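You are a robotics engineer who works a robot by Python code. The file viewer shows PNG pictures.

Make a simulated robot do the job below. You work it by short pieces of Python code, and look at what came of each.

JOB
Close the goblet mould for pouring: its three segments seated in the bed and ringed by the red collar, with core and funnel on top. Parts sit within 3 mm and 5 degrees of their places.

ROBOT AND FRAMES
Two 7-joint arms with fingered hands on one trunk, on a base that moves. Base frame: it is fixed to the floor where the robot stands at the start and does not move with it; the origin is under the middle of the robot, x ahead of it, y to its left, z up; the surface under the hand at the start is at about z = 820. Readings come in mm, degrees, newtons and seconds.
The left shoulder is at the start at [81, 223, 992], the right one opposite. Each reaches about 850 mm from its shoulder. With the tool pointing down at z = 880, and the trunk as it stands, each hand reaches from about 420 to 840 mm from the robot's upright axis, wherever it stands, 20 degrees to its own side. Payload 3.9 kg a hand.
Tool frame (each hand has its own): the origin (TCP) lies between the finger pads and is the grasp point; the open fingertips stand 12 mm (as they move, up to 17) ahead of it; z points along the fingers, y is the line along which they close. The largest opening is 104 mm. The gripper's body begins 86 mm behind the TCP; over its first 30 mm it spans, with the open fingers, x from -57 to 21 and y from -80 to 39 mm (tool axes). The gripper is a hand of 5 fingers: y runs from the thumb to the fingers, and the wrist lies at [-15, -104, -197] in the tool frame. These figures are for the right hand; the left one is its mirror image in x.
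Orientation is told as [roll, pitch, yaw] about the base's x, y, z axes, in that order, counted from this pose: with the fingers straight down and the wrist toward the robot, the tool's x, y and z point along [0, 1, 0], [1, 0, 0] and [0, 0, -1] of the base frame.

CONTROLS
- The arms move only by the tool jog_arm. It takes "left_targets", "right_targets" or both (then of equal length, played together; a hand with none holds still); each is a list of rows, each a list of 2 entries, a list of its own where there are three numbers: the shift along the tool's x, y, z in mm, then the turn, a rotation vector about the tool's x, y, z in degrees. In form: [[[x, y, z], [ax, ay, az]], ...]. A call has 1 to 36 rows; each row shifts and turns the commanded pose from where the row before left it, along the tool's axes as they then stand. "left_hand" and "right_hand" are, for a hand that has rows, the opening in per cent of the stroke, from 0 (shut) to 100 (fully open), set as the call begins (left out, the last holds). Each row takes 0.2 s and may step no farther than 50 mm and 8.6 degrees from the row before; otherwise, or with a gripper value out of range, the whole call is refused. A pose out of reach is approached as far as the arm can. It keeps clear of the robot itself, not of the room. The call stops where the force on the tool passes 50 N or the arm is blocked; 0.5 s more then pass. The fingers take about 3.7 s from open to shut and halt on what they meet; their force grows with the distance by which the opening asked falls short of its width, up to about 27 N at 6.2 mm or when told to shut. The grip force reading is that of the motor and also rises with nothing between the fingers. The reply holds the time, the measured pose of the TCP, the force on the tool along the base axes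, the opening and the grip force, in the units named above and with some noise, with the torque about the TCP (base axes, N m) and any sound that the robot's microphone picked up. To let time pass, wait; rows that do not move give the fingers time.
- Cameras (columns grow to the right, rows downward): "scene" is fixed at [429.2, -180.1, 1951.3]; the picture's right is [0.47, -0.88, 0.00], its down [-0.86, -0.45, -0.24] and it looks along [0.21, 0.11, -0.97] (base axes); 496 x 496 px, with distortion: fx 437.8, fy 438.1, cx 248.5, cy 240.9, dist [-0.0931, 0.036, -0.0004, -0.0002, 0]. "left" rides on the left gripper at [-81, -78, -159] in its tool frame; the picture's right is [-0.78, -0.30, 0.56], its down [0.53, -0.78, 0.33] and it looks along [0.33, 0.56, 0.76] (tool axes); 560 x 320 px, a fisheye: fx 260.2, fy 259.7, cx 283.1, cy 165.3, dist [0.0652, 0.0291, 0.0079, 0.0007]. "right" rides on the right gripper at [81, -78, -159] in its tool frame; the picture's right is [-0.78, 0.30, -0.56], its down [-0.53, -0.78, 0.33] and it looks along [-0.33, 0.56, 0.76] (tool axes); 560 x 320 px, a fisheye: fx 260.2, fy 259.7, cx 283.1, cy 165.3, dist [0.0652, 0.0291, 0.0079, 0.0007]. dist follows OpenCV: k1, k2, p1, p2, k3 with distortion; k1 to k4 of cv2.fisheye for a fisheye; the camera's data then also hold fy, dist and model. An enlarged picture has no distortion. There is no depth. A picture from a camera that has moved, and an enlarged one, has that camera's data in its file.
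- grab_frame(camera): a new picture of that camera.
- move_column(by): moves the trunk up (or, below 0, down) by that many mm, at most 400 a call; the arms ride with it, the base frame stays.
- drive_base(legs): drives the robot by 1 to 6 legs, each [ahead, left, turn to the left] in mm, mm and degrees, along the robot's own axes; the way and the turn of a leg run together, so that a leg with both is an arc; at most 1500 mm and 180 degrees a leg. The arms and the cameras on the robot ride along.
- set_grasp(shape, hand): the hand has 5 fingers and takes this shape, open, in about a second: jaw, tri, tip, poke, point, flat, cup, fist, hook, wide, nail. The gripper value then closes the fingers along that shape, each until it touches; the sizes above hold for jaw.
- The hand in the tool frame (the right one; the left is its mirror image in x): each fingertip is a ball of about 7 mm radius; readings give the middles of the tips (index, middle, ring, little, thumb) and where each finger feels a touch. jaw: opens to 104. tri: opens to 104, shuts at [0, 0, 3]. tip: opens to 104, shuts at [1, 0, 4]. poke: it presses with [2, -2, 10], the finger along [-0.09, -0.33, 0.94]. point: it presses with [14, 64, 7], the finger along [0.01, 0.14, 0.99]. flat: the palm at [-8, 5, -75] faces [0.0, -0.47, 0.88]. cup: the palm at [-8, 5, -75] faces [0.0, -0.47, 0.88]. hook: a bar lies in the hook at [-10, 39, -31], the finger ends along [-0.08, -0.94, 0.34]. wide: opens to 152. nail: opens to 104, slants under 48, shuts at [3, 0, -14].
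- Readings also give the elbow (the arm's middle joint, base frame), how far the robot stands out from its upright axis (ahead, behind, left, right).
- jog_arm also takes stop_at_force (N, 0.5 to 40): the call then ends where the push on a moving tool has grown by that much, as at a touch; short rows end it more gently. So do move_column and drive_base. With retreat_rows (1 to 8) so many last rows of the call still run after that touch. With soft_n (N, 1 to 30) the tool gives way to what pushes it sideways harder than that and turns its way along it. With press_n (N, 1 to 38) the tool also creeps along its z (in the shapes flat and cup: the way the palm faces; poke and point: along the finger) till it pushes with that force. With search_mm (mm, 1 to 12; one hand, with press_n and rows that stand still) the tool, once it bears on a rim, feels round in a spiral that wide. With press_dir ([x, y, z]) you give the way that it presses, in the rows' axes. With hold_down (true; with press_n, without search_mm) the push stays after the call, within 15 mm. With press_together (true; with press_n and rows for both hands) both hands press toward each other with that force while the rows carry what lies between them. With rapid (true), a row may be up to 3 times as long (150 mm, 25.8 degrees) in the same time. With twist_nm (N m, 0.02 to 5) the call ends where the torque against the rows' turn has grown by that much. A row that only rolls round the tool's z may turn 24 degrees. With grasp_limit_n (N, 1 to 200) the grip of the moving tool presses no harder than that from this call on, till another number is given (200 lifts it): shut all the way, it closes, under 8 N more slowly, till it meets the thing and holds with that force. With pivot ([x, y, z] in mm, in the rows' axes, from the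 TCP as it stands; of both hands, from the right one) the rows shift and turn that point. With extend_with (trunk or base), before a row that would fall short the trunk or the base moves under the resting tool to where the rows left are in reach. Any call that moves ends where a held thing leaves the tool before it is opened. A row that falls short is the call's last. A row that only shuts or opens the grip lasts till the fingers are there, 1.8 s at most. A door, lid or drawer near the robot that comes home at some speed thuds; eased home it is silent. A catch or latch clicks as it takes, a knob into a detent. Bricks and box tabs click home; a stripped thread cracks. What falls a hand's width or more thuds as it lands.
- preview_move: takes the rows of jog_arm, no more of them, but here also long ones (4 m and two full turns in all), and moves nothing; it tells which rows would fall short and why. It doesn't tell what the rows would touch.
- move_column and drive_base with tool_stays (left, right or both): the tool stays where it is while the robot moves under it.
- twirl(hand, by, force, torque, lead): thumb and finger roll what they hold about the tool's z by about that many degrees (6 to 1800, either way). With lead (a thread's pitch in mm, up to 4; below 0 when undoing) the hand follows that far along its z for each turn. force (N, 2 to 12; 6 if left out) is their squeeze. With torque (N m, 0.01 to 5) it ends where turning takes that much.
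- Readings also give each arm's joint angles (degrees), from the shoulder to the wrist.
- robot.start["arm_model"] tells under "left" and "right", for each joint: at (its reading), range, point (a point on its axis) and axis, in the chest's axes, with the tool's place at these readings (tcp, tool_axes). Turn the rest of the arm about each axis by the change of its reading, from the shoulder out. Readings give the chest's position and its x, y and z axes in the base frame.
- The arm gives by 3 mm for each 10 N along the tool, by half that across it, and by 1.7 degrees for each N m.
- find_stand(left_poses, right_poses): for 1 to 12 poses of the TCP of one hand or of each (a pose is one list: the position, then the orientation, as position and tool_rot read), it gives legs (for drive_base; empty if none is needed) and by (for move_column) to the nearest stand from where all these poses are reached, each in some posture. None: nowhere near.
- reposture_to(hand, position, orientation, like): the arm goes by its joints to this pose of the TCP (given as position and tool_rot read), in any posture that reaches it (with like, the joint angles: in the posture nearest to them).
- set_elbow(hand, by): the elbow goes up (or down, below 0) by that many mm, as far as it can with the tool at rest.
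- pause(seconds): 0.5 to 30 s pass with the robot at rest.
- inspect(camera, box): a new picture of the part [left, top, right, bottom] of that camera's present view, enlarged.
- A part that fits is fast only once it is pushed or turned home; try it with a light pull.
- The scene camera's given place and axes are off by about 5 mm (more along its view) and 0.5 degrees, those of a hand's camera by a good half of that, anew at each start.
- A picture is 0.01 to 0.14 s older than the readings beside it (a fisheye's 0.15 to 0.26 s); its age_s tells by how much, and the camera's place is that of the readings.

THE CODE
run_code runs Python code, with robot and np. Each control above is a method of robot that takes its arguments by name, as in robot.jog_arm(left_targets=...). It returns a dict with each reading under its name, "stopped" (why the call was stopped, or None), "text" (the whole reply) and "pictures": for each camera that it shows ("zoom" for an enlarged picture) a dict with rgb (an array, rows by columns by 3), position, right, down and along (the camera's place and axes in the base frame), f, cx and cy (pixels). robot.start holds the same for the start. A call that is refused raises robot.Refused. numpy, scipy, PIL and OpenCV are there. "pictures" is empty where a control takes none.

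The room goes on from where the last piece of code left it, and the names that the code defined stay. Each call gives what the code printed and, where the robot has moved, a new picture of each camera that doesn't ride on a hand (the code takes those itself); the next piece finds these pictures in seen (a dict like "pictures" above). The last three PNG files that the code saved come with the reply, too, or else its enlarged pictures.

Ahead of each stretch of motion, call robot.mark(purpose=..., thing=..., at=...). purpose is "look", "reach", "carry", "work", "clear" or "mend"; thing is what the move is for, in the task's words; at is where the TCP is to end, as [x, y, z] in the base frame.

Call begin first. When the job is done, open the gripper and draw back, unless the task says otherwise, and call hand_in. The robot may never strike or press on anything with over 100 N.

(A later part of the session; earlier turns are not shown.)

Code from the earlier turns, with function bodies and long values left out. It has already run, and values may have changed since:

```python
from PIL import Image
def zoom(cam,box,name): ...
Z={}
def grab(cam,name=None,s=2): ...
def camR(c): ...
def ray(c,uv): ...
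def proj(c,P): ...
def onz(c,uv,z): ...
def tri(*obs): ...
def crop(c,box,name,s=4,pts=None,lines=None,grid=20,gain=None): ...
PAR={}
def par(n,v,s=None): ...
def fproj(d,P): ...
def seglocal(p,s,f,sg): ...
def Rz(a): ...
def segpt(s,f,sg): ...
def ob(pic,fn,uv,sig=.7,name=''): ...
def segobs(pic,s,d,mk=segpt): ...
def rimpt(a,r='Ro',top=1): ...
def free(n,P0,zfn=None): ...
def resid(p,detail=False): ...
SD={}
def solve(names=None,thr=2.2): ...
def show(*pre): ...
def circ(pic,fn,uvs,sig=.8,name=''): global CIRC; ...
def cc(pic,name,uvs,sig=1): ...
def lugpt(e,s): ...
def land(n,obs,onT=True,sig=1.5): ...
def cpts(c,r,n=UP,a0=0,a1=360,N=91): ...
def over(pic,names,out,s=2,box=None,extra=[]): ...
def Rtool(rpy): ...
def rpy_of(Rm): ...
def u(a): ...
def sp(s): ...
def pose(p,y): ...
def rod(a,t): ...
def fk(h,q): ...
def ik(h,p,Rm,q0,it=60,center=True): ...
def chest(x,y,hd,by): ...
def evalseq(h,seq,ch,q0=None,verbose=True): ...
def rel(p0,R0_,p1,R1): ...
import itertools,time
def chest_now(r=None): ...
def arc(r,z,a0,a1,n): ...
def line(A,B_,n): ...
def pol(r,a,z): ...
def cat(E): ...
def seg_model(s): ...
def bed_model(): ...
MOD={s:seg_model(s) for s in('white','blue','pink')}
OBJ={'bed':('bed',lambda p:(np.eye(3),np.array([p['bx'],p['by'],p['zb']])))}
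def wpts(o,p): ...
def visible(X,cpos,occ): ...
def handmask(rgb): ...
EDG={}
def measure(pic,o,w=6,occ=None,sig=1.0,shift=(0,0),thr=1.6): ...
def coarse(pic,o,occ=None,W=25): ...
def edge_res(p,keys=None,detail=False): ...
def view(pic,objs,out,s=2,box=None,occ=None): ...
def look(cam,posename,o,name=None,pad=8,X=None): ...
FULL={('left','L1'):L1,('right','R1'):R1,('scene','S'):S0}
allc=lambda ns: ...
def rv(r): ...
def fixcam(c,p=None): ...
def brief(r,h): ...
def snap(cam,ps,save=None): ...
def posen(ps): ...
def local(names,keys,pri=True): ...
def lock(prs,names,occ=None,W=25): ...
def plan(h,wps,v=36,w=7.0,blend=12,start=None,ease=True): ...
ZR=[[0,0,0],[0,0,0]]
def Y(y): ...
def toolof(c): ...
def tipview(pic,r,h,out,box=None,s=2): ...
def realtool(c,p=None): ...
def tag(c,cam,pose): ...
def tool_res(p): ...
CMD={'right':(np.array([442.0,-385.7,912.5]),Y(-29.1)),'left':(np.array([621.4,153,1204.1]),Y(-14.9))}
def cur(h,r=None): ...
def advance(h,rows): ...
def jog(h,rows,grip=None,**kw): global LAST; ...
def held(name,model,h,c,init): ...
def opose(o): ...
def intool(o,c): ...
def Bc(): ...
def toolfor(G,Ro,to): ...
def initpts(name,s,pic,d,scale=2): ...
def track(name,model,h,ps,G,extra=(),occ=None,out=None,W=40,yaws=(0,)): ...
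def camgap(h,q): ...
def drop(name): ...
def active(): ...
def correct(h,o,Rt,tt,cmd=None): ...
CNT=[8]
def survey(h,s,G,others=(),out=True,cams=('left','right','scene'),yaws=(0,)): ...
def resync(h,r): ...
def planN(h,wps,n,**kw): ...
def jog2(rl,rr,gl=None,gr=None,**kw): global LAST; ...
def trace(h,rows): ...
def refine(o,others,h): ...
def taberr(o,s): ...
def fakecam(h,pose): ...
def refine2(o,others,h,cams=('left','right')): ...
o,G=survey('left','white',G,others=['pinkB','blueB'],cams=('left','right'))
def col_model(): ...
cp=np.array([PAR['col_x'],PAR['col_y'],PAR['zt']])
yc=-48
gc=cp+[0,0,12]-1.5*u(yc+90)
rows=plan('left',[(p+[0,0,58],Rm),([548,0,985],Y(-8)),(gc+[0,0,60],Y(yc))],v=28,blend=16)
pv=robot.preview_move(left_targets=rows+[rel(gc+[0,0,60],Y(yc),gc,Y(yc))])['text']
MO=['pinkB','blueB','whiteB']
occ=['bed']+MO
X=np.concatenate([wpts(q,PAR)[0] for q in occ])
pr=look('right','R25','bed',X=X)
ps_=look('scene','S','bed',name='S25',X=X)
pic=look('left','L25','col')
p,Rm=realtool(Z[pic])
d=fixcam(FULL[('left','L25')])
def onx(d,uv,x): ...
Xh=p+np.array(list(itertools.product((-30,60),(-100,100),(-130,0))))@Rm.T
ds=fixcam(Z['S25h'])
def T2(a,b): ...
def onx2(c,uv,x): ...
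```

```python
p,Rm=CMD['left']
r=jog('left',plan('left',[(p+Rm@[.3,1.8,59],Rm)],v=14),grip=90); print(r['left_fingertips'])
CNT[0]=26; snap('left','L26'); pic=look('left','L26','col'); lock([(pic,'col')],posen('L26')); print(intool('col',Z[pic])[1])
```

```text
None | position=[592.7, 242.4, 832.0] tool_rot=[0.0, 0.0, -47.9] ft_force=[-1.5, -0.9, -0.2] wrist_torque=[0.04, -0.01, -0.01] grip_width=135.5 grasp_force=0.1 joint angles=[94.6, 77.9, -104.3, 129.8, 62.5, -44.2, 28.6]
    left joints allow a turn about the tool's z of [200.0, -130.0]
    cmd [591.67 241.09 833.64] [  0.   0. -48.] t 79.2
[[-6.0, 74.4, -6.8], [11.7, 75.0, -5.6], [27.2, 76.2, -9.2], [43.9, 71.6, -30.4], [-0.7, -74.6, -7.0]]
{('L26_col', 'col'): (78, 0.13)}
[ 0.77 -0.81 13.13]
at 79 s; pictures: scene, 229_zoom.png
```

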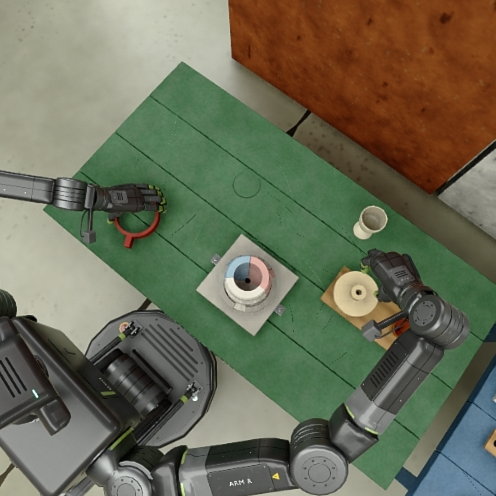

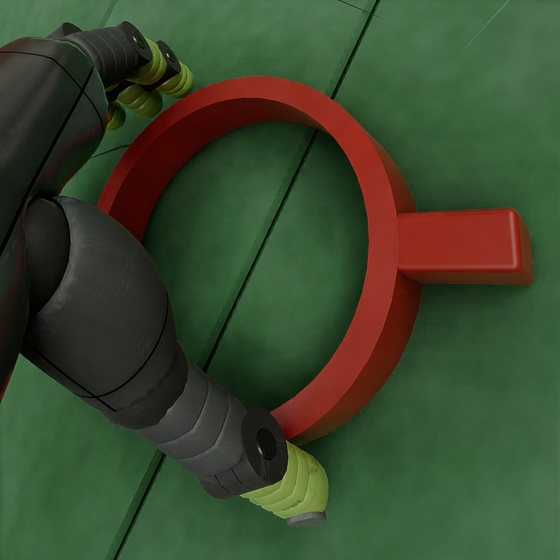

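```python
r=jog('left',[ZR]*6,grip=74,grasp_limit_n=8); print(r['left_fingertips'])
CNT[0]=27; snap('left','L27'); G=track('col27','col','left','L27',intool('col',Z['L26_col']),out='c1',W=15); print(G); drop('col27')
```

```text
None | position=[592.8, 240.5, 834.3] tool_rot=[0.0, -0.1, -47.9] ft_force=[-0.2, 0.4, 2.5] wrist_torque=[-0.04, -0.06, -0.03] grip_width=122.4 grasp_force=7.9 joint angles=[94.6, 77.9, -104.2, 129.8, 62.4, -44.1, 28.7]
    left_mean force [-0.15, 0.4, 0.33]
    left_touch [[-6.7, 61.6, -11.7], [9.8, 61.2, -1.8], None, None, [-0.5, -58.0, -8.2]]
    right_mean force [0.04, -0.1, 0.04]
    left joints allow a turn about the tool's z of [200.0, -130.0]
    cmd [591.67 241.09 833.64] [  0.   0. -48.] t 81.2
[[-6.3, 69.2, -3.0], [11.0, 68.8, -1.4], [27.6, 63.6, -2.0], [43.7, 60.8, -22.5], [0.0, -64.1, -1.7]]
{('L27_col27', 'col27'): (79, 0.18)}
col27 [594.32 238.16 821.02] [-0.09 -0.24 15.27] sd [0.19, 0.15, 0.33, 0.26, 0.18, 0.13]
(array([[ 0.89,  0.45, -0.01],
       [ 0.45, -0.89, -0.  ],
       [-0.01, -0.  , -1.  ]]), array([ 0.36,  3.49, 12.99]))
at 81 s; pictures: scene, c1.png
```

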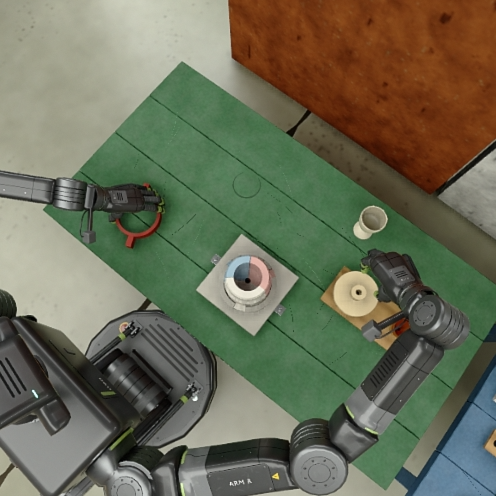

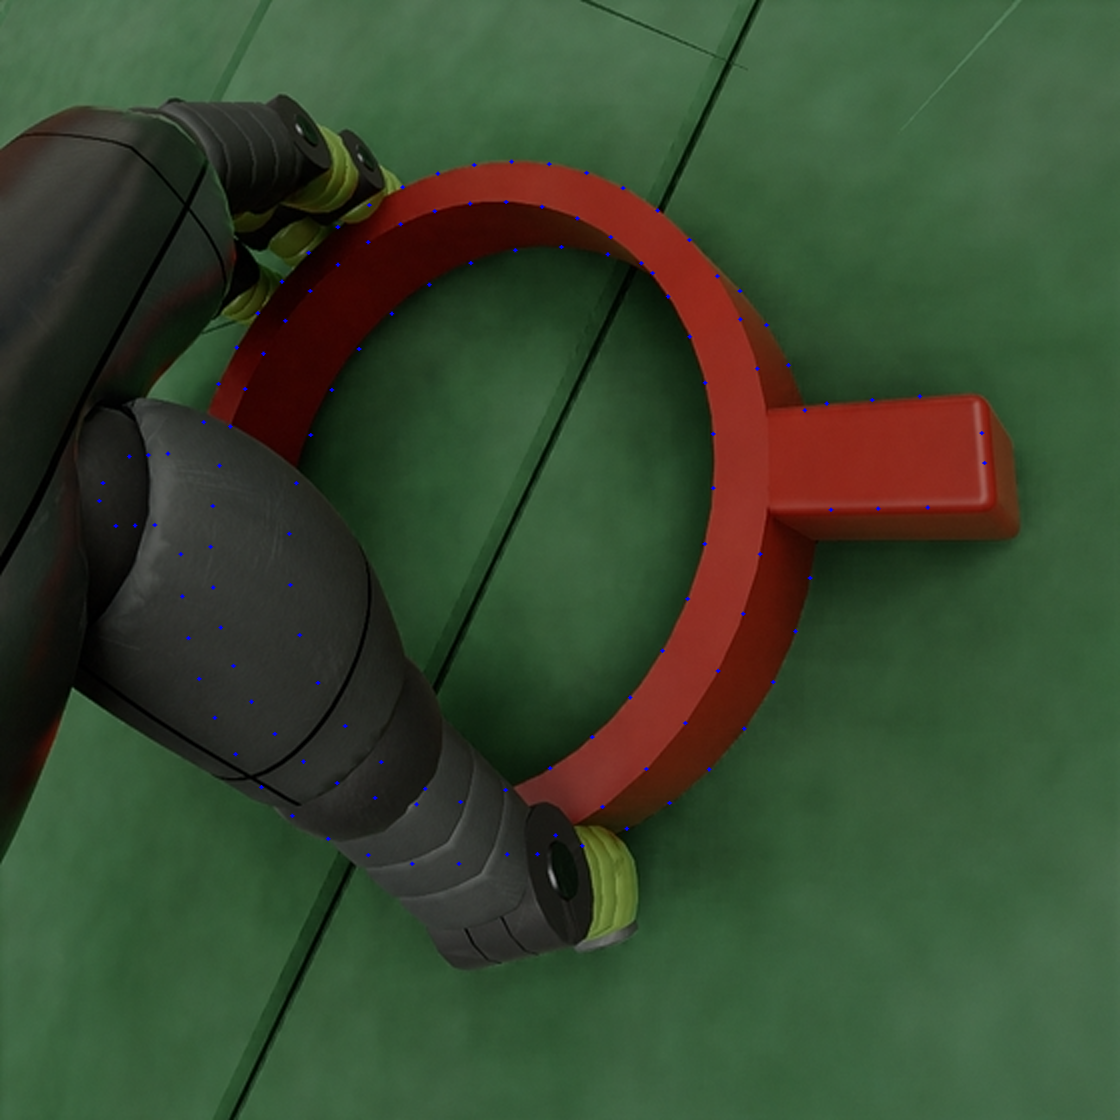

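```python
Mc=Bc()+[.55,-.5,0]
tp,tR=toolfor(G,Rz(15.3+40),Mc+[0,0,55.5]); print(tp,rpy_of(tR))
robot.mark(purpose='carry',thing='red collar',at=[float(x) for x in tp+[0,0,12]])
p,Rm=CMD['left']
r=jog('left',plan('left',[(p+[0,-4,32],Rm)],v=12)); print(r['left_fingertips'])
CNT[0]=28; snap('left','L28'); G=track('col28','col','left','L28',G,out='c1',W=15); print(G); drop('col28')
```

```text
[ 566.04 -106.04  905.38] [-0.37  0.06 -7.83]
None | position=[591.9, 238.1, 865.8] tool_rot=[0.1, 0.0, -47.9] ft_force=[-0.1, 0.3, -1.1] wrist_torque=[-0.04, 0.0, -0.01] grip_width=122.3 grasp_force=7.9 joint angles=[97.9, 78.2, -100.9, 131.3, 68.3, -48.9, 27.2]
    left_touch [[-6.2, 62.6, -10.0], [9.9, 62.6, -2.8], None, None, [-1.3, -58.6, -7.7]]
    left joints allow a turn about the tool's z of [200.0, -130.0]
    cmd [591.67 237.09 865.64] [  0.   0. -48.] t 82.6
[[-5.5, 68.4, -3.2], [11.2, 66.9, -1.8], [27.6, 63.6, -2.0], [43.7, 60.8, -22.5], [-0.8, -63.6, -2.0]]
{('L28_col28', 'col28'): (77, 0.2)}
col28 [593.61 234.65 852.21] [ 0.18 -0.44 15.45] sd [0.21, 0.16, 0.38, 0.27, 0.19, 0.13]
(array([[ 0.89,  0.45, -0.01],
       [ 0.45, -0.89, -0.  ],
       [-0.01, -0.01, -1.  ]]), array([ 0.31,  3.6 , 13.65]))
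at 83 s; pictures: scene, c1.png
```

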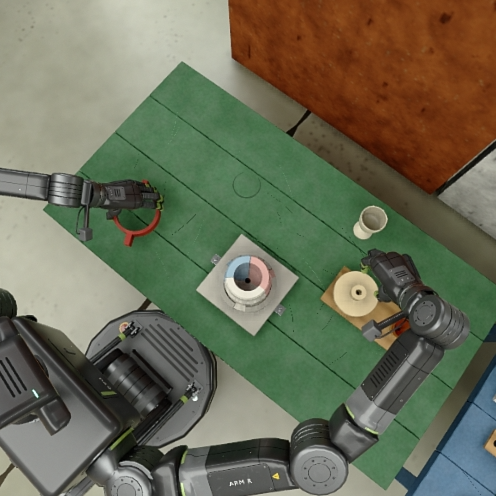

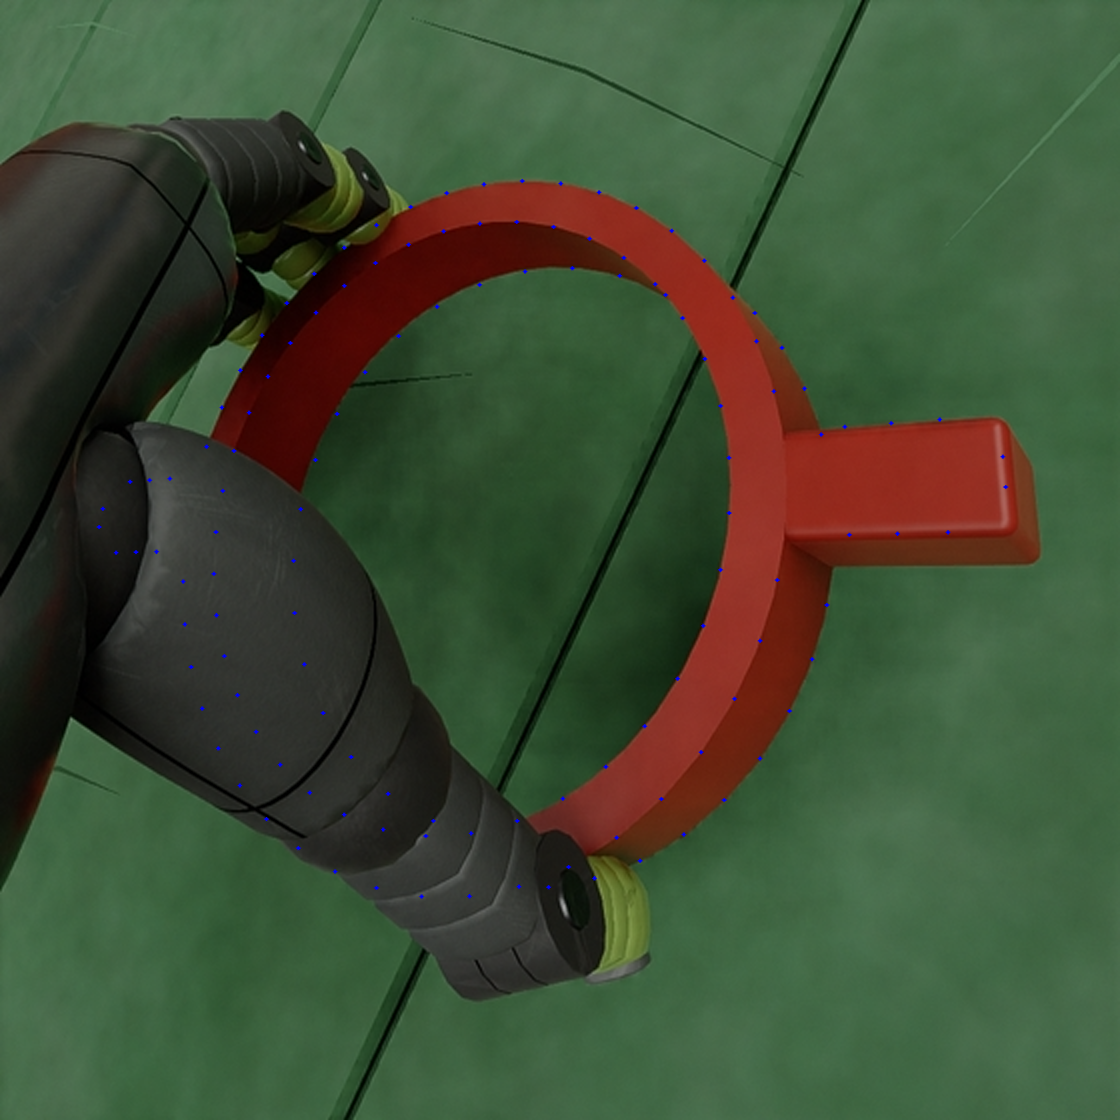

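```python
YC=15.3+40
hv,tR=toolfor(G,Rz(YC),Mc+[0,0,118])
rows=plan('left',[([580,85,hv[2]+16],Rz(-20)@tR),(hv+[0,20,12],Rz(-2)@tR),(hv,tR)],v=26,blend=18)
pv=robot.preview_move(left_targets=rows)['text']; print(len(rows),pv)
if pv.startswith('every'):
    r=jog('left',rows+[ZR,ZR]); print(r['left_fingertips'])
def survey2(h,s,G,others,cams,W=15,out=True,free=()):
    CNT[0]+=1; k=CNT[0]; name=f'{s}{k}'; ps={'left':f'L{k}','right':f'R{k}','scene':'S'}
    for c in cams:
        if c!='scene': snap(c,ps[c])
    occ=['bed',name,*others]
    track(name,s,h,ps[h],G,occ=occ,W=W); pics=[]; nm=[f'{name}_{a}{i}' for a in 'pw' for i in range(3)]
    if s in('core','fun'): nm=nm[:-1]
    for c in cams:
        pic=look(c,ps[c],'bed',name=f'{ps[c][0]}{k}_bed',X=np.concatenate([wpts(q,PAR)[0] for q in occ]),pad=4); pics.append(pic)
        if c!='scene':
            if c==h: G=intool(name,Z[pic])
            lock([(pic,q) for q in occ if q!=name],posen(ps[c]),occ,W=10)
            if c==h:
                p_,Rt=realtool(Z[pic]); held(name,s,h,None,(Rt@G[0],p_+Rt@G[1]))
    lock([(p_,q) for p_ in pics for q in occ]+[(f'{ps[h]}_{name}',name)],nm+sum([posen(ps[c]) for c in cams if c!='scene'],[])+list(free),occ,W=4)
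    t,e=opose(name); print('>>',name,'rel mould',t-Mc,'rpy',e,'sd',[round(float(SD[n]),2) for n in nm])
    if out:
        for i,pic in enumerate(pics): view(pic,[name],f'c{i+1}',occ=occ)
    return name,intool(name,FULL[(h,ps[h])])
o,G=survey2('left','col',G,MO,('left','right'))
```

```text
17 every row is in reach
left fingertips at the last pose, as now bent (base frame): [[633.0, -120.0, 972.0], [634.0, -103.0, 971.0], [633.0, -86.0, 970.0], [633.0, -70.0, 990.0], [503.0, -95.0, 971.0]]
None | position=[566.3, -104.1, 968.8] tool_rot=[-0.8, -0.1, -7.9] ft_force=[0.4, 0.1, -2.4] wrist_torque=[0.02, 0.01, 0.04] grip_width=122.0 grasp_force=8.0 joint angles=[111.9, 1.9, -94.7, 97.0, 68.8, -90.9, 102.6]
    left_mean force [-0.05, -0.13, -1.95]
    left_touch [[-6.1, 63.2, -10.2], [9.1, 62.2, -2.4], None, None, [-1.2, -57.9, -7.7]]
    right_mean force [-0.01, -0.25, 0.01]
    left joints allow a turn about the tool's z of [180.0, -70.0]
    cmd [ 565.94 -105.88  968.54] [-0.71  0.04 -7.96] t 87.3
[[-5.5, 68.4, -3.2], [11.9, 68.2, -0.5], [27.6, 63.6, -2.0], [43.7, 60.8, -22.5], [-0.9, -63.9, -2.9]]
{('L29_col29', 'col29'): (78, 0.19)}
col29 [ 569.36 -105.7   954.89] [-0.59  1.48 55.08] sd [0.21, 0.1, 0.33, 0.24, 0.21, 0.14]
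{('L29_bed', 'bed'): (37, 0.1), ('L29_bed', 'pinkB'): (46, 0.12), ('L29_bed', 'blueB'): (26, 0.11), ('L29_bed', 'whiteB'): (34, 0.15)}
{('R29_bed', 'bed'): (59, 0.18), ('R29_bed', 'pinkB'): (63, 0.13), ('R29_bed', 'blueB'): (37, 0.07), ('R29_bed', 'whiteB'): (52, 0.13)}
{('L29_bed', 'bed'): (37, 0.13), ('L29_bed', 'col29'): (78, 0.24), ('L29_bed', 'pinkB'): (47, 0.25), ('L29_bed', 'blueB'): (26, 0.21), ('L29_bed', 'whiteB'): (35, 0.23), ('R29_bed', 'bed'): (59, 0.16), ('R29_bed', 'col29'): (92, 0.38), ('R29_bed', 'pinkB'): (64, 0.19), ('R29_bed', 'blueB'): (38, 0.2), ('R29_bed', 'whiteB'): (53, 0.18), ('L29_col29', 'col29'): (78, 0.24)}
>> col29 rel mould [ -1.14  -0.17 118.43] rpy [-0.64  1.38 55.12] sd [0.08, 0.1, 0.13, 0.11, 0.1, 0.09]
at 87 s; pictures: scene, c1.png, c2.png
```

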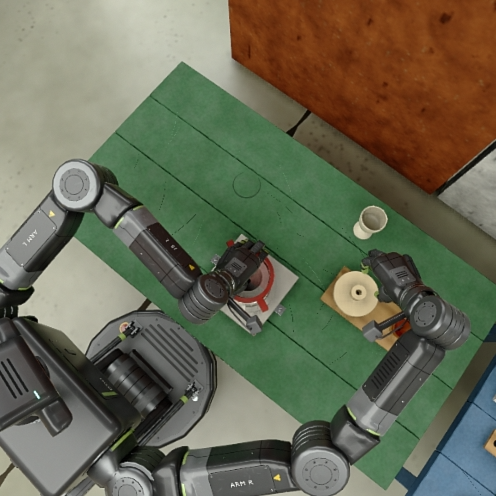

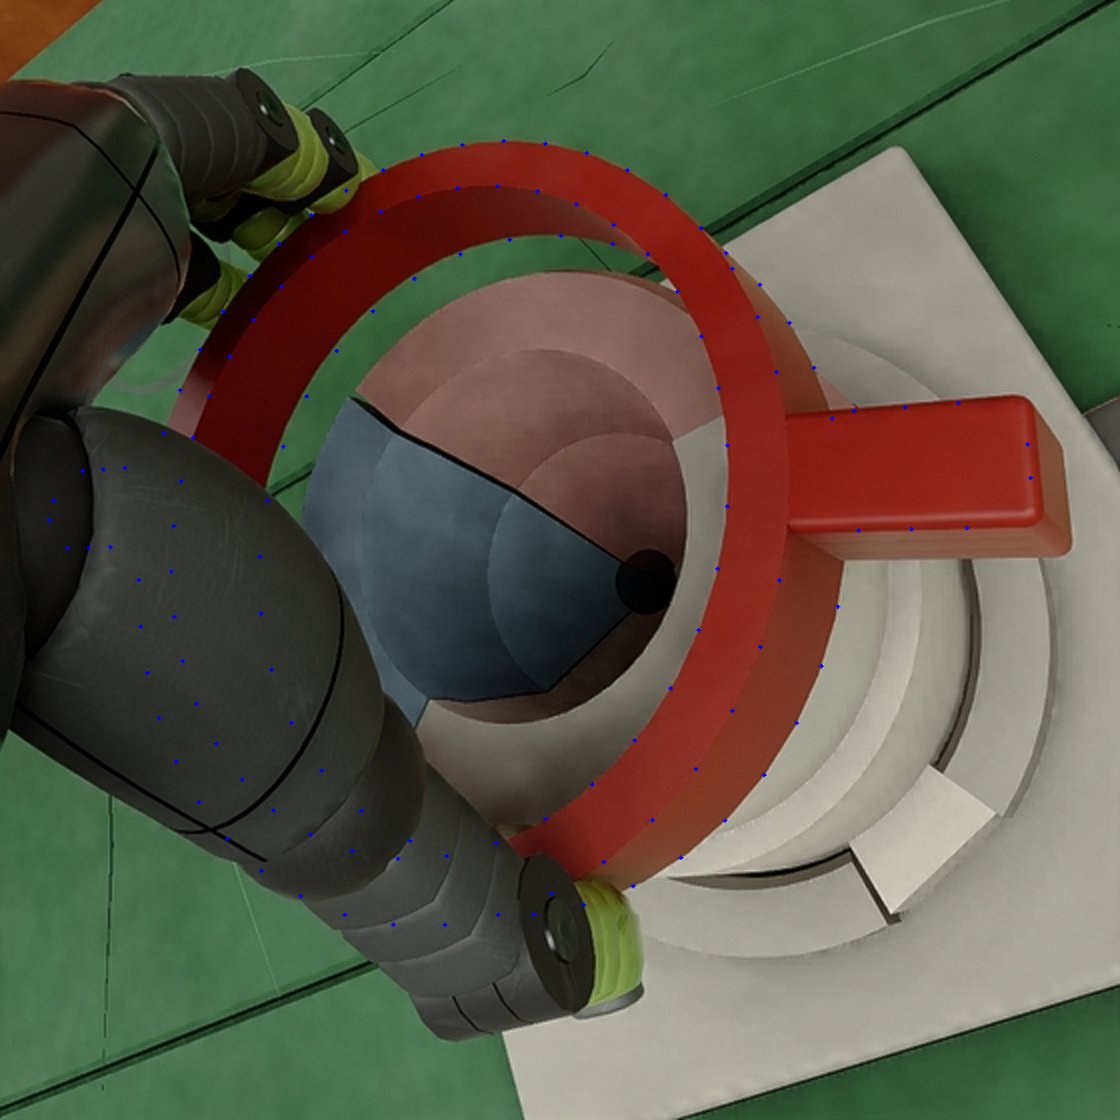

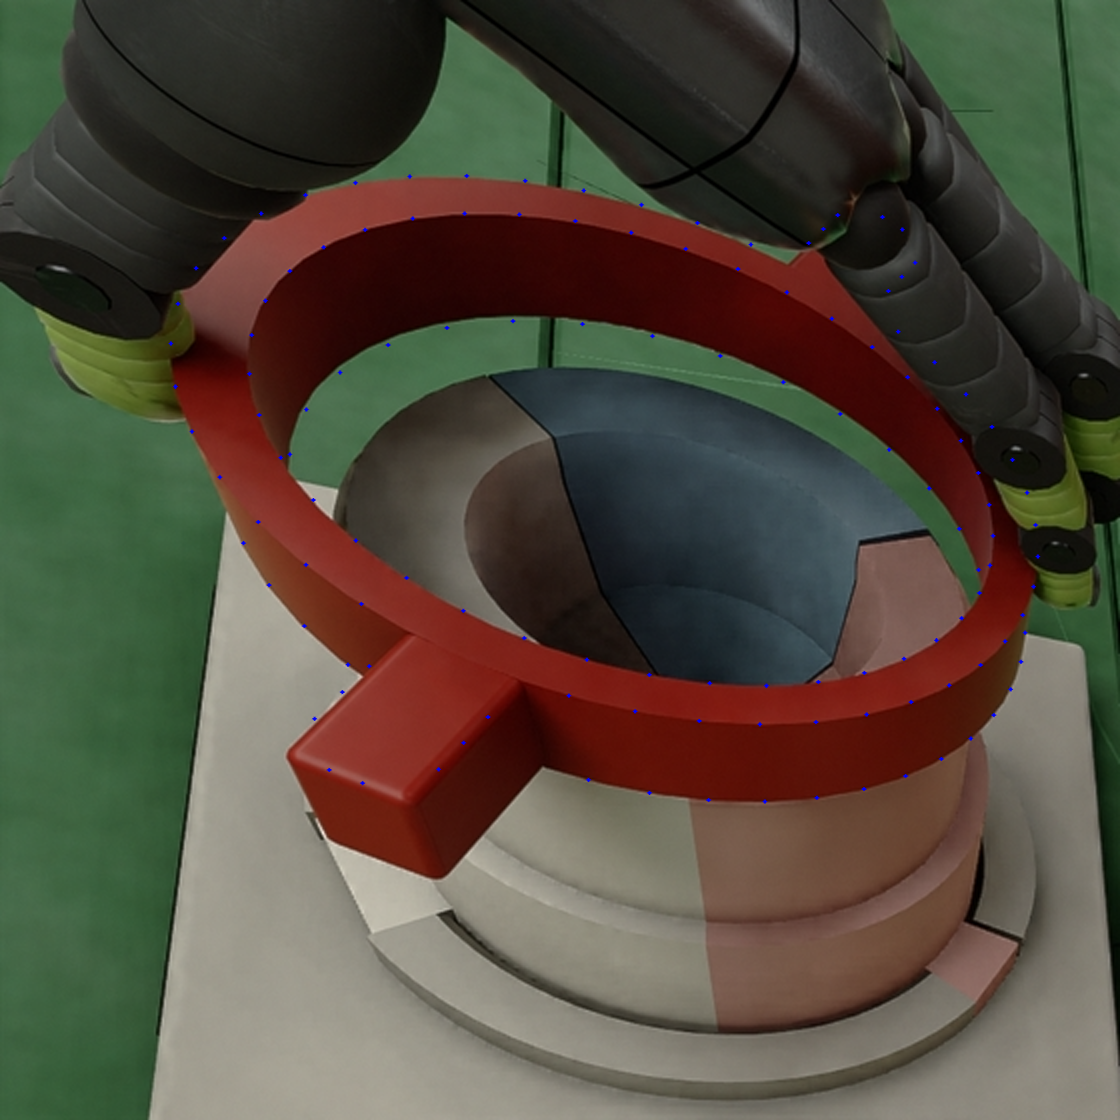

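```python
t1=correct('left',o,Rz(55.1),Mc+[0,0,114]); print(t1[0]-CMD['left'][0]); t2=(t1[0]+[0,0,-44],t1[1])
rows=[rel(*CMD['left'],*t1)]+plan('left',[t2],v=3.5,start=t1,ease=False)
r=jog('left',rows+[ZR],stop_at_force=4); print(r['left_fingertips'])
if r['stopped']: resync('left',r)
drop(o); o,G=survey2('left','col',G,MO,('left','right')); print(G)
```

```text
[ 1.08 -0.18 -4.43]
None | position=[568.0, -103.4, 919.8] tool_rot=[0.6, -0.3, -7.9] ft_force=[-0.8, -1.0, -0.9] wrist_torque=[0.01, 0.0, 0.01] grip_width=122.6 grasp_force=8.2 joint angles=[108.1, 0.5, -99.5, 97.0, 64.8, -88.8, 105.1]
    left_touch [[-6.7, 62.3, -10.2], [10.2, 61.2, -1.5], None, None, [-1.2, -58.0, -8.2]]
    left joints allow a turn about the tool's z of [180.0, -80.0]
    cmd [ 567.02 -106.06  920.11] [ 0.81 -0.02 -7.99] t 90.5
[[-6.4, 67.5, -2.8], [10.7, 66.8, -1.2], [27.6, 63.6, -2.0], [43.7, 60.8, -22.5], [-0.9, -63.9, -2.9]]
{('L30_col30', 'col30'): (42, 0.21)}
col30 [ 569.27 -105.21  906.39] [-0.73  1.97 54.98] sd [0.28, 0.15, 0.59, 0.38, 0.27, 0.15]
{('L30_bed', 'bed'): (34, 0.12), ('L30_bed', 'pinkB'): (53, 0.31), ('L30_bed', 'blueB'): (18, 0.28), ('L30_bed', 'whiteB'): (43, 0.3)}
{('R30_bed', 'bed'): (60, 0.15), ('R30_bed', 'pinkB'): (72, 0.19), ('R30_bed', 'blueB'): (19, 0.12), ('R30_bed', 'whiteB'): (62, 0.19)}
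{('L30_bed', 'bed'): (36, 0.13), ('L30_bed', 'col30'): (47, 0.43), ('L30_bed', 'pinkB'): (52, 0.39), ('L30_bed', 'blueB'): (18, 0.12), ('L30_bed', 'whiteB'): (44, 0.2), ('R30_bed', 'bed'): (59, 0.16), ('R30_bed', 'col30'): (62, 0.28), ('R30_bed', 'pinkB'): (72, 0.15), ('R30_bed', 'blueB'): (19, 0.1), ('R30_bed', 'whiteB'): (62, 0.22), ('L30_col30', 'col30'): (49, 0.41)}
>> col30 rel mould [-0.02  0.02 72.09] rpy [-0.87  1.84 55.06] sd [0.09, 0.1, 0.21, 0.2, 0.14, 0.09]
(array([[ 0.89,  0.46,  0.04],
       [ 0.46, -0.89,  0.01],
       [ 0.04,  0.01, -1.  ]]), array([-1.61,  3.  , 12.81]))
at 90 s; pictures: scene, c1.png, c2.png
```

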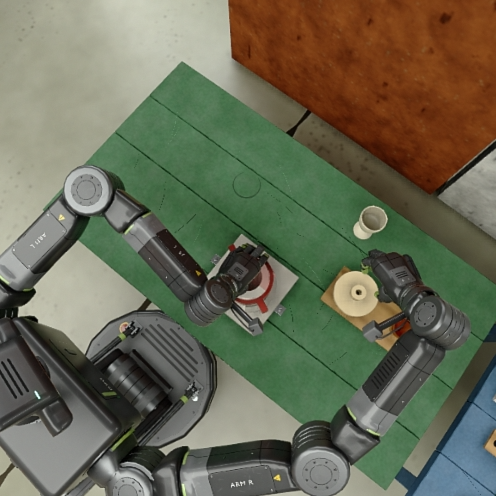

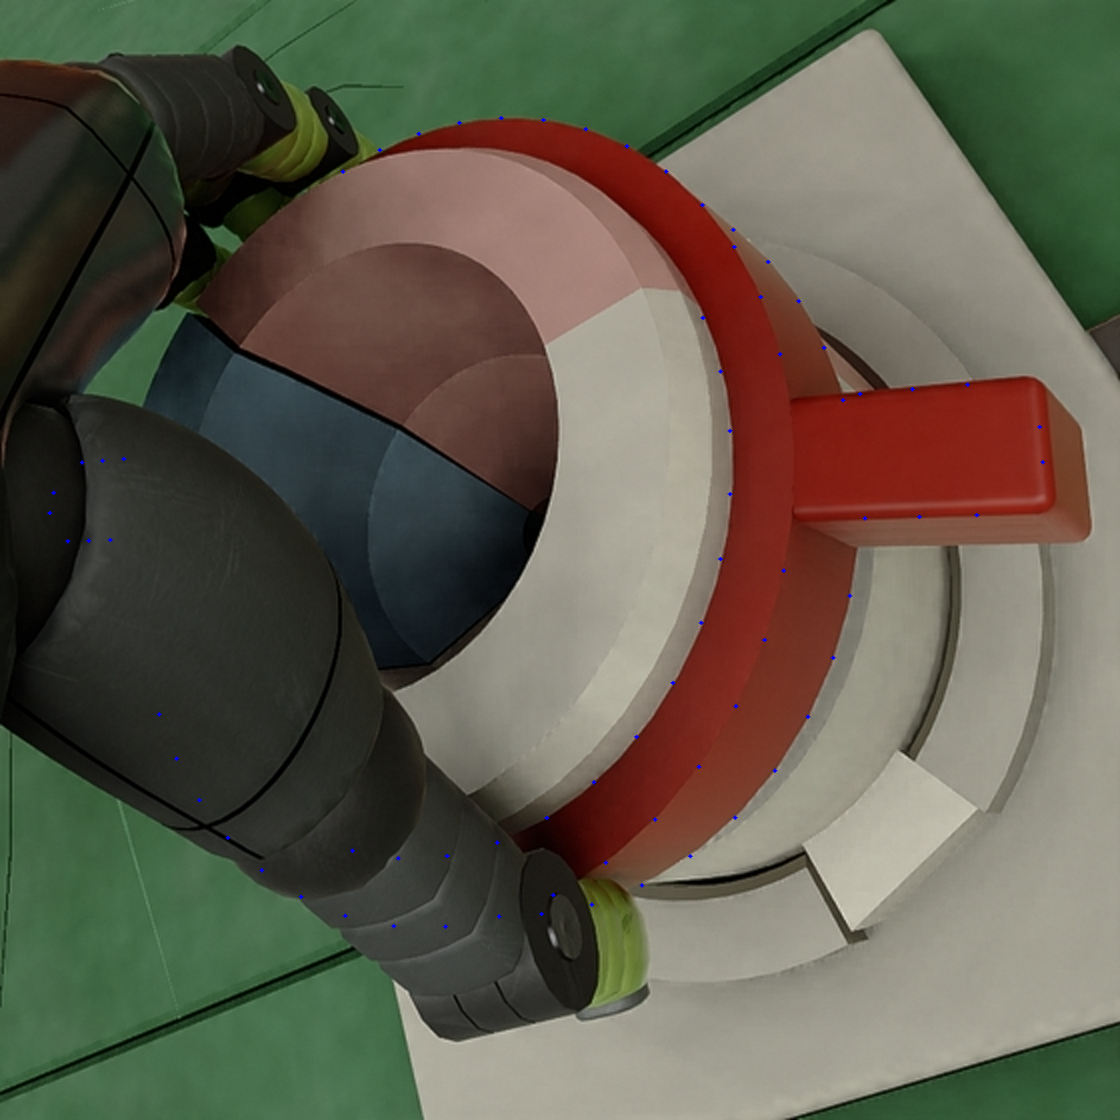

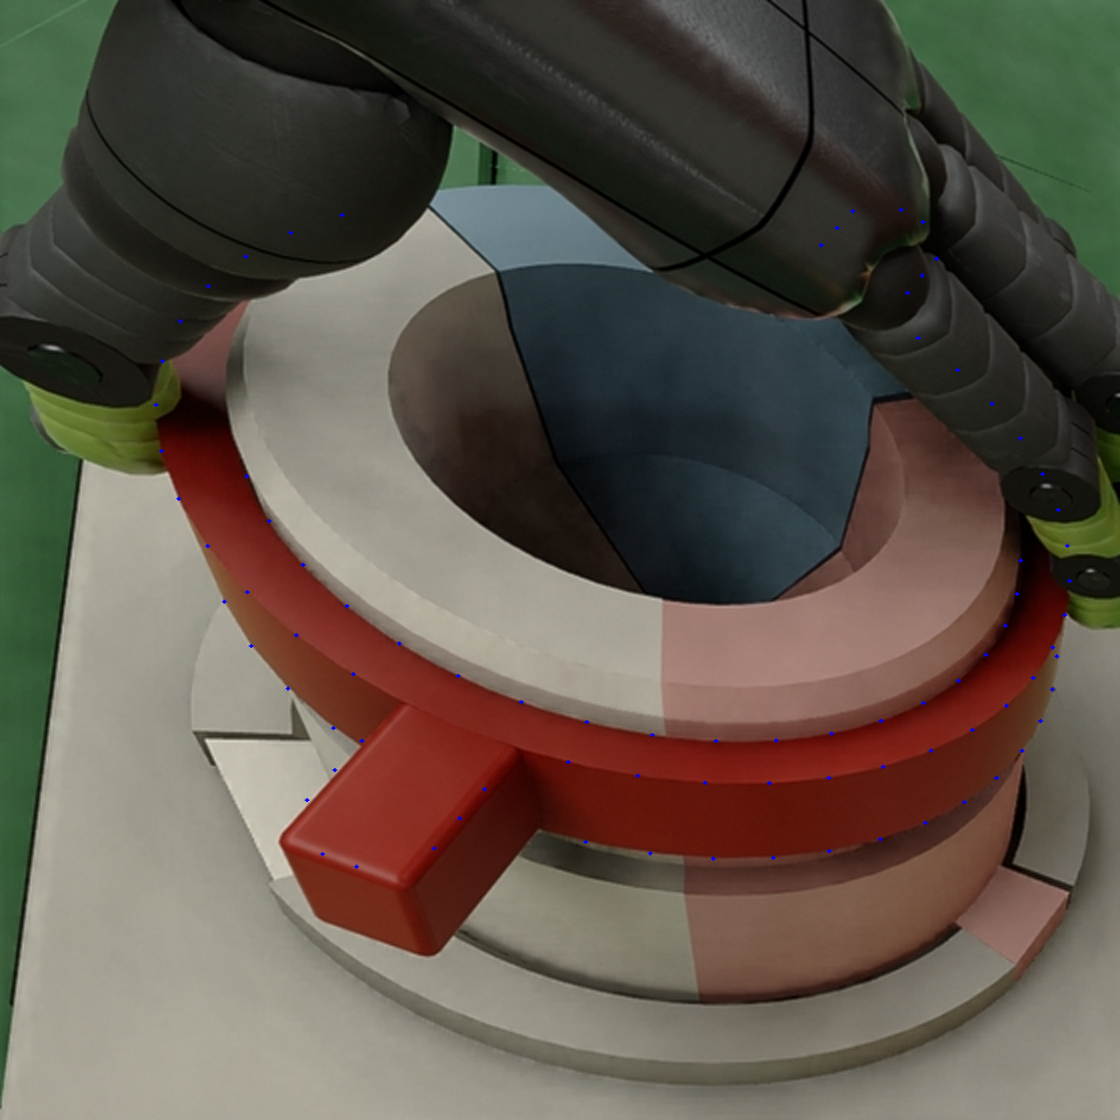

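```python
p,Rm=CMD['left']
r=jog('left',plan('left',[(p+[-.4,-1,-12],Rm)],v=1.5,ease=False),stop_at_force=3); print(r['left_fingertips'])
if r['stopped']: resync('left',r)
drop(o); o,G=survey2('left','col',G,MO,('left','right'),out=False); print(G); view(f'R{CNT[0]}_bed',[o],'c1',occ=[o,'bed']+MO)
```

```text
None | position=[567.5, -105.2, 909.6] tool_rot=[0.6, -0.3, -7.9] ft_force=[-1.0, -0.6, 0.3] wrist_torque=[0.0, 0.04, -0.05] grip_width=122.0 grasp_force=8.0 joint angles=[107.0, 0.1, -100.3, 96.7, 63.6, -88.3, 105.7]
    left_touch [[-5.5, 62.5, -10.1], [9.5, 62.4, -2.1], None, None, [-0.9, -58.7, -9.3]]
    left joints allow a turn about the tool's z of [190.0, -80.0]
    cmd [ 566.62 -107.06  908.11] [ 0.81 -0.02 -7.99] t 92.8
[[-6.7, 68.6, -2.9], [10.0, 67.4, -2.4], [27.6, 63.6, -2.0], [43.7, 60.8, -22.5], [0.6, -64.8, -2.0]]
{('L31_col31', 'col31'): (48, 0.38)}
col31 [ 568.19 -107.17  895.61] [-0.22  1.66 54.49] sd [0.29, 0.15, 0.69, 0.38, 0.33, 0.15]
{('L31_bed', 'bed'): (38, 0.22), ('L31_bed', 'pinkB'): (46, 0.39), ('L31_bed', 'blueB'): (7, 0.55), ('L31_bed', 'whiteB'): (40, 0.37)}
{('R31_bed', 'bed'): (59, 0.13), ('R31_bed', 'pinkB'): (62, 0.33), ('R31_bed', 'blueB'): (9, 0.37), ('R31_bed', 'whiteB'): (51, 0.2)}
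{('L31_bed', 'bed'): (38, 0.23), ('L31_bed', 'col31'): (46, 0.37), ('L31_bed', 'pinkB'): (47, 0.38), ('L31_bed', 'blueB'): (7, 0.5), ('L31_bed', 'whiteB'): (41, 0.38), ('R31_bed', 'bed'): (59, 0.11), ('R31_bed', 'col31'): (60, 0.24), ('R31_bed', 'pinkB'): (62, 0.36), ('R31_bed', 'blueB'): (9, 0.3), ('R31_bed', 'whiteB'): (50, 0.17), ('L31_col31', 'col31'): (48, 0.31)}
>> col31 rel mould [-0.53 -0.36 60.01] rpy [-0.29  1.4  54.55] sd [0.1, 0.1, 0.23, 0.2, 0.16, 0.09]
(array([[ 0.88,  0.46,  0.03],
       [ 0.46, -0.89,  0.01],
       [ 0.03,  0.01, -1.  ]]), array([-0.9 ,  2.82, 13.28]))
at 93 s; pictures: scene, c1.png
```

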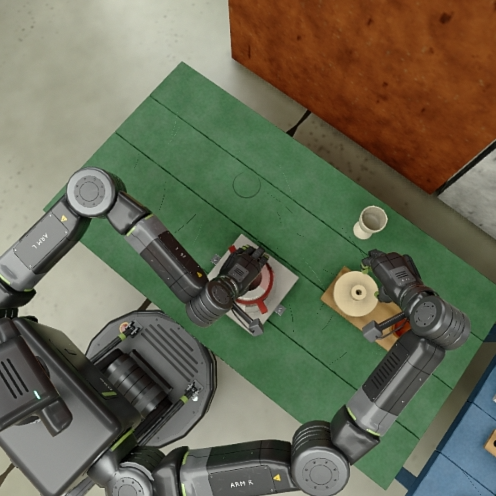

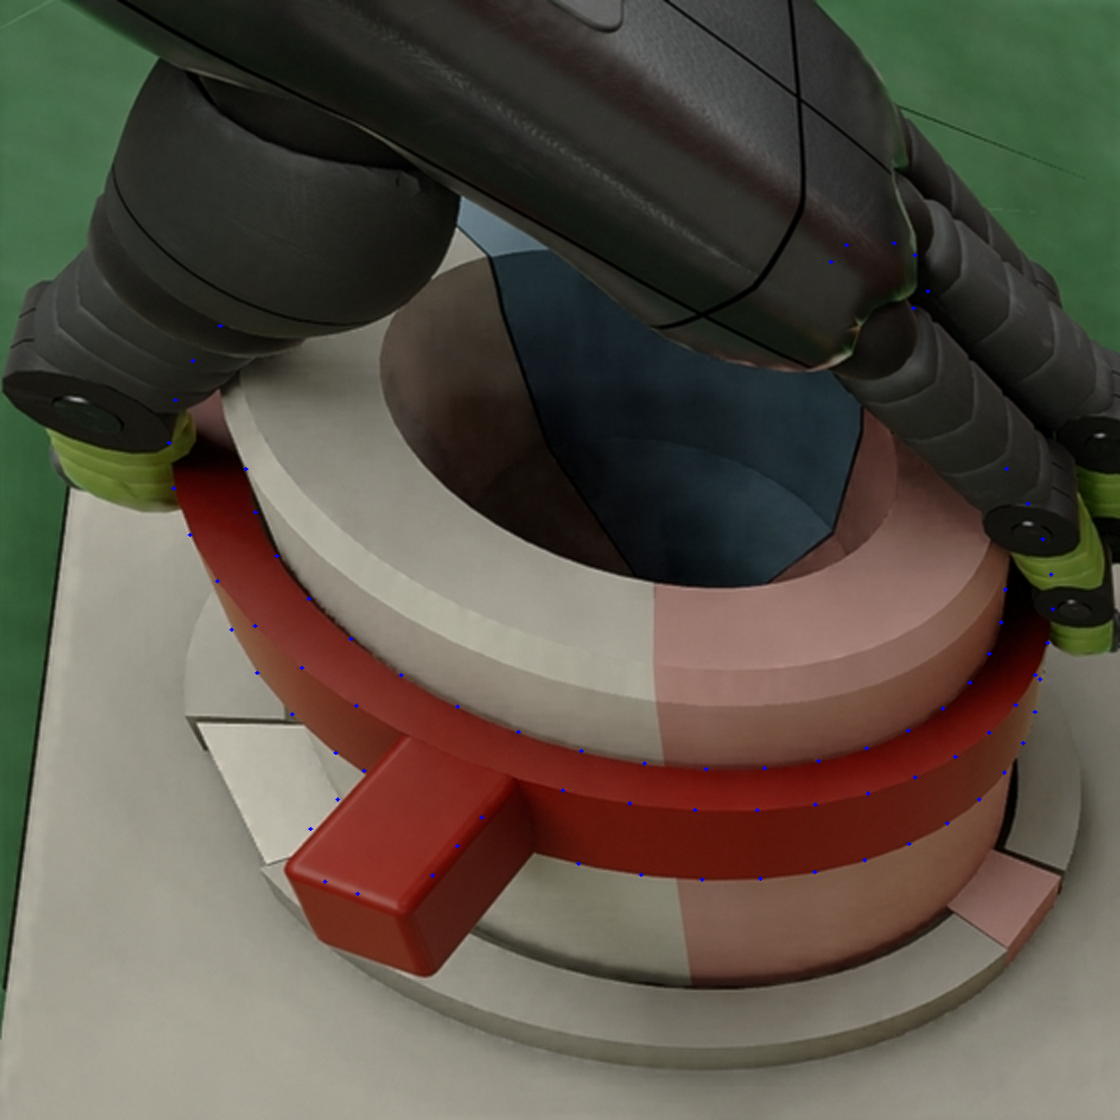

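```python
p,Rm=CMD['left']
r=jog('left',plan('left',[(p+[0,0,-6],Rm)],v=1.2,ease=False)+[ZR,ZR],stop_at_force=4); print(r['left_fingertips'])
if r['stopped']: resync('left',r)
drop(o); o,G=survey2('left','col',G,MO,('left','right'),out=False,free=[f'{q}_{n}' for q in ('pinkB','whiteB') for n in('p0','p1','w2')]); print(G); view(f'R{CNT[0]}_bed',[o],'c1',occ=[o,'bed']+MO,s=1)
for q in MO: print('>>',q,opose(q)[0]-Bc(),opose(q)[1])
```

```text
stopped in row 6 (left hand): the force on the tool changed by as much as was asked; the commanded pose now lies on the row's line, as far along as the tool got | position=[567.7, -103.8, 908.5] tool_rot=[0.6, -0.4, -7.9] ft_force=[-1.1, 0.8, 0.1] wrist_torque=[-0.03, -0.06, -0.05] grip_width=121.3 grasp_force=8.0 joint angles=[106.8, 0.1, -100.3, 96.8, 63.3, -88.4, 105.8]
    left_touch [[-5.8, 63.1, -8.9], [9.8, 62.5, -0.8], None, None, [-1.2, -57.5, -8.1]]
    left joints allow a turn about the tool's z of [190.0, -80.0]
    stopped in row 6 (left hand) the force on the tool changed by as much as was asked; the commanded pose now lies on the row's line, as far along as the tool got
    cmd [ 566.62 -107.06  902.11] [ 0.81 -0.02 -7.99] t 94.4
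[[-6.5, 68.7, -3.0], [11.2, 67.0, -1.0], [27.6, 63.6, -2.0], [43.7, 60.8, -22.5], [-1.3, -64.7, -2.1]]
{('L32_col32', 'col32'): (36, 0.29)}
col32 [ 569.56 -104.66  895.66] [-0.57  1.43 55.16] sd [0.3, 0.17, 0.8, 0.39, 0.36, 0.15]
{('L32_bed', 'bed'): (37, 0.35), ('L32_bed', 'pinkB'): (43, 0.36), ('L32_bed', 'blueB'): (5, 0.33), ('L32_bed', 'whiteB'): (40, 0.52)}
{('R32_bed', 'bed'): (61, 0.32), ('R32_bed', 'pinkB'): (58, 0.36), ('R32_bed', 'blueB'): (8, 0.56), ('R32_bed', 'whiteB'): (48, 0.31)}
{('L32_bed', 'bed'): (38, 0.12), ('L32_bed', 'col32'): (46, 0.29), ('L32_bed', 'pinkB'): (43, 0.1), ('L32_bed', 'blueB'): (5, 0.2), ('L32_bed', 'whiteB'): (43, 0.16), ('R32_bed', 'bed'): (61, 0.15), ('R32_bed', 'col32'): (60, 0.17), ('R32_bed', 'pinkB'): (56, 0.21), ('R32_bed', 'blueB'): (7, 0.44), ('R32_bed', 'whiteB'): (49, 0.12), ('L32_col32', 'col32'): (46, 0.3)}
>> col32 rel mould [-0.42 -0.33 58.03] rpy [-0.87  1.69 55.15] sd [0.11, 0.11, 0.23, 0.2, 0.16, 0.1]
(array([[ 0.89,  0.45,  0.04],
       [ 0.45, -0.89,  0.01],
       [ 0.04,  0.01, -1.  ]]), array([-0.95,  3.05, 13.32]))
>> pinkB [ 0.59 -0.26 -0.27] [ -0.08  -0.04 -40.85]
>> blueB [ 0.92 -0.31 -0.19] [-0.02  0.03 70.5 ]
>> whiteB [ 0.64 -0.3  -0.19] [   0.07   -0.09 -170.17]
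at 94 s; pictures: scene, c1.png
```

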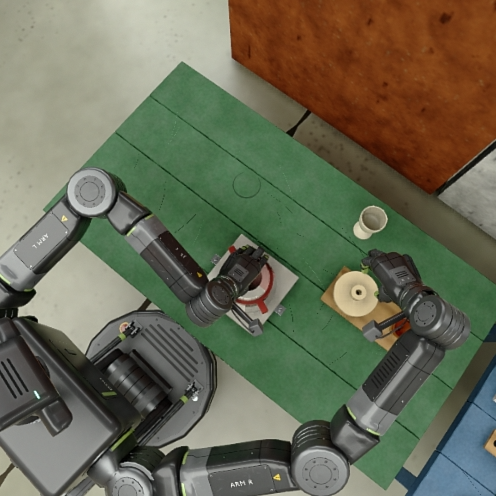

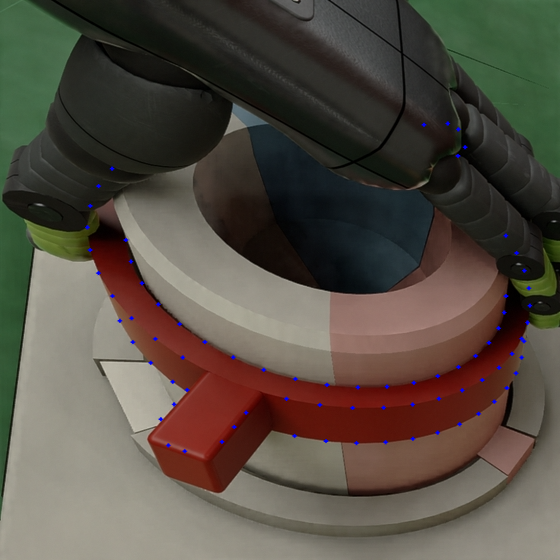

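```python
CMD['left']=(np.array([566.6,-107,907.3]),CMD['left'][1])
robot.mark(purpose='clear',thing='red collar',at=[560,150,1100])
r=jog('left',[ZR,ZR],grip=90); print(r['left_fingertips'])
drop(o); o,G=survey2('left','col',G,MO,('left','right'),out=False,free=[f'{q}_{n}' for q in ('pinkB','whiteB') for n in('p0','p1','w2')]); view(f'R{CNT[0]}_bed',[o],'c1',occ=[o,'bed']+MO,s=1)
# core model
for n,v in dict(hole_r2=8,hole_c=1.5,plug_r=33,core_c=1).items(): par(n,v,1.5)
def core_model():
    def f(p):   # origin: underside of the disc
        t=p['core_t'];k=t+p['knob_h']
        return cat([arc(p['core_r'],0,0,360,44),arc(p['core_r']-.3,t-p['core_c'],0,360,44),arc(p['knob_r'],k,0,360,24),arc(p['hole_r'],k-p['hole_c'],0,360,14),arc(p['hole_r2'],k,0,360,14)])
    def inside(p,X,e=.25):
        r=np.hypot(X[...,0],X[...,1]);z=X[...,2];t=p['core_t'];k=t+p['knob_h']
        return ((z>e)&(z<t-p['core_c']-e)&(r<p['core_r']-e-.3))|((z>0)&(z<k-e)&(r<p['knob_r']-e)&(r>e+np.interp(z,[k-p['hole_c'],k],[p['hole_r'],p['hole_r2']])))|((z<=e)&(z>-38)&(r<27))
    return f,inside
MOD['core']=core_model(); OBJ['core']=('core',lambda p:(np.eye(3),np.array([p['core_x'],p['core_y'],p['core_z']-p['core_t']])))
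PAR['knob_h']=24; PAR['core_t']=10
cpics=['board','L1_core','R1_core','R2_core','R25_core']
lock([(q,'core') for q in cpics],['core_x','core_y','core_z','core_r','core_c','knob_r','knob_h','hole_r','hole_r2','hole_c'],W=10); show('core_','knob','hole')
view('R25_core',['core'],'c2',s=1); view('R2_core',['core'],'c3',s=2)
```

```text
None | position=[566.2, -106.1, 907.6] tool_rot=[0.7, -0.4, -7.9] ft_force=[-2.6, -0.7, 1.7] wrist_torque=[0.02, -0.09, 0.07] grip_width=141.9 grasp_force=0.0 joint angles=[106.8, -0.1, -100.3, 96.7, 63.4, -88.5, 105.8]
    left_mean force [-1.0, 0.11, 0.31]
    left_touch [None, None, None, None, [3.6, -45.7, -38.1]]
    right_mean force [-0.1, 0.09, 0.01]
    left joints allow a turn about the tool's z of [190.0, -80.0]
    cmd [ 566.6 -107.   907.3] [ 0.81 -0.02 -7.99] t 96.2
[[-6.0, 75.4, -8.6], [11.0, 74.9, -6.1], [27.0, 76.3, -11.0], [43.9, 72.3, -31.2], [1.4, -80.5, -12.5]]
{('L33_col33', 'col33'): (46, 0.33)}
col33 [ 569.47 -104.94  891.4 ] [ 0.4  -0.26 55.28] sd [0.24, 0.19, 0.71, 0.44, 0.33, 0.16]
{('L33_bed', 'bed'): (40, 0.18), ('L33_bed', 'pinkB'): (47, 0.19), ('L33_bed', 'blueB'): (9, 0.28), ('L33_bed', 'whiteB'): (46, 0.35)}
{('R33_bed', 'bed'): (60, 0.2), ('R33_bed', 'pinkB'): (60, 0.18), ('R33_bed', 'blueB'): (7, 0.18), ('R33_bed', 'whiteB'): (53, 0.15)}
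{('L33_bed', 'bed'): (39, 0.13), ('L33_bed', 'col33'): (49, 0.22), ('L33_bed', 'pinkB'): (48, 0.1), ('L33_bed', 'blueB'): (9, 0.17), ('L33_bed', 'whiteB'): (45, 0.25), ('R33_bed', 'bed'): (60, 0.15), ('R33_bed', 'col33'): (62, 0.23), ('R33_bed', 'pinkB'): (60, 0.11), ('R33_bed', 'blueB'): (8, 0.15), ('R33_bed', 'whiteB'): (52, 0.14), ('L33_col33', 'col33'): (49, 0.28)}
>> col33 rel mould [ 0.05  0.12 55.16] rpy [ 0.06 -0.16 55.38] sd [0.1, 0.11, 0.21, 0.2, 0.15, 0.1]
{('board', 'core'): (118, 0.16), ('L1_core', 'core'): (117, 0.26), ('R1_core', 'core'): (117, 0.25), ('R2_core', 'core'): (114, 0.36), ('R25_core', 'core'): (113, 0.38)}
core_x=666.12(0.03), core_y=-356.86(0.03), core_z=887.14(0.10), core_r=56.14(0.02), core_t=10.00(0.87), knob_r=17.94(0.03), knob_h=23.74(0.11), hole_r=6.50(0.04), hole_r2=7.97(0.04), hole_c=1.56(0.09), core_c=1.61(0.11)
at 96 s; pictures: scene, c1.png, c2.png, c3.png
```

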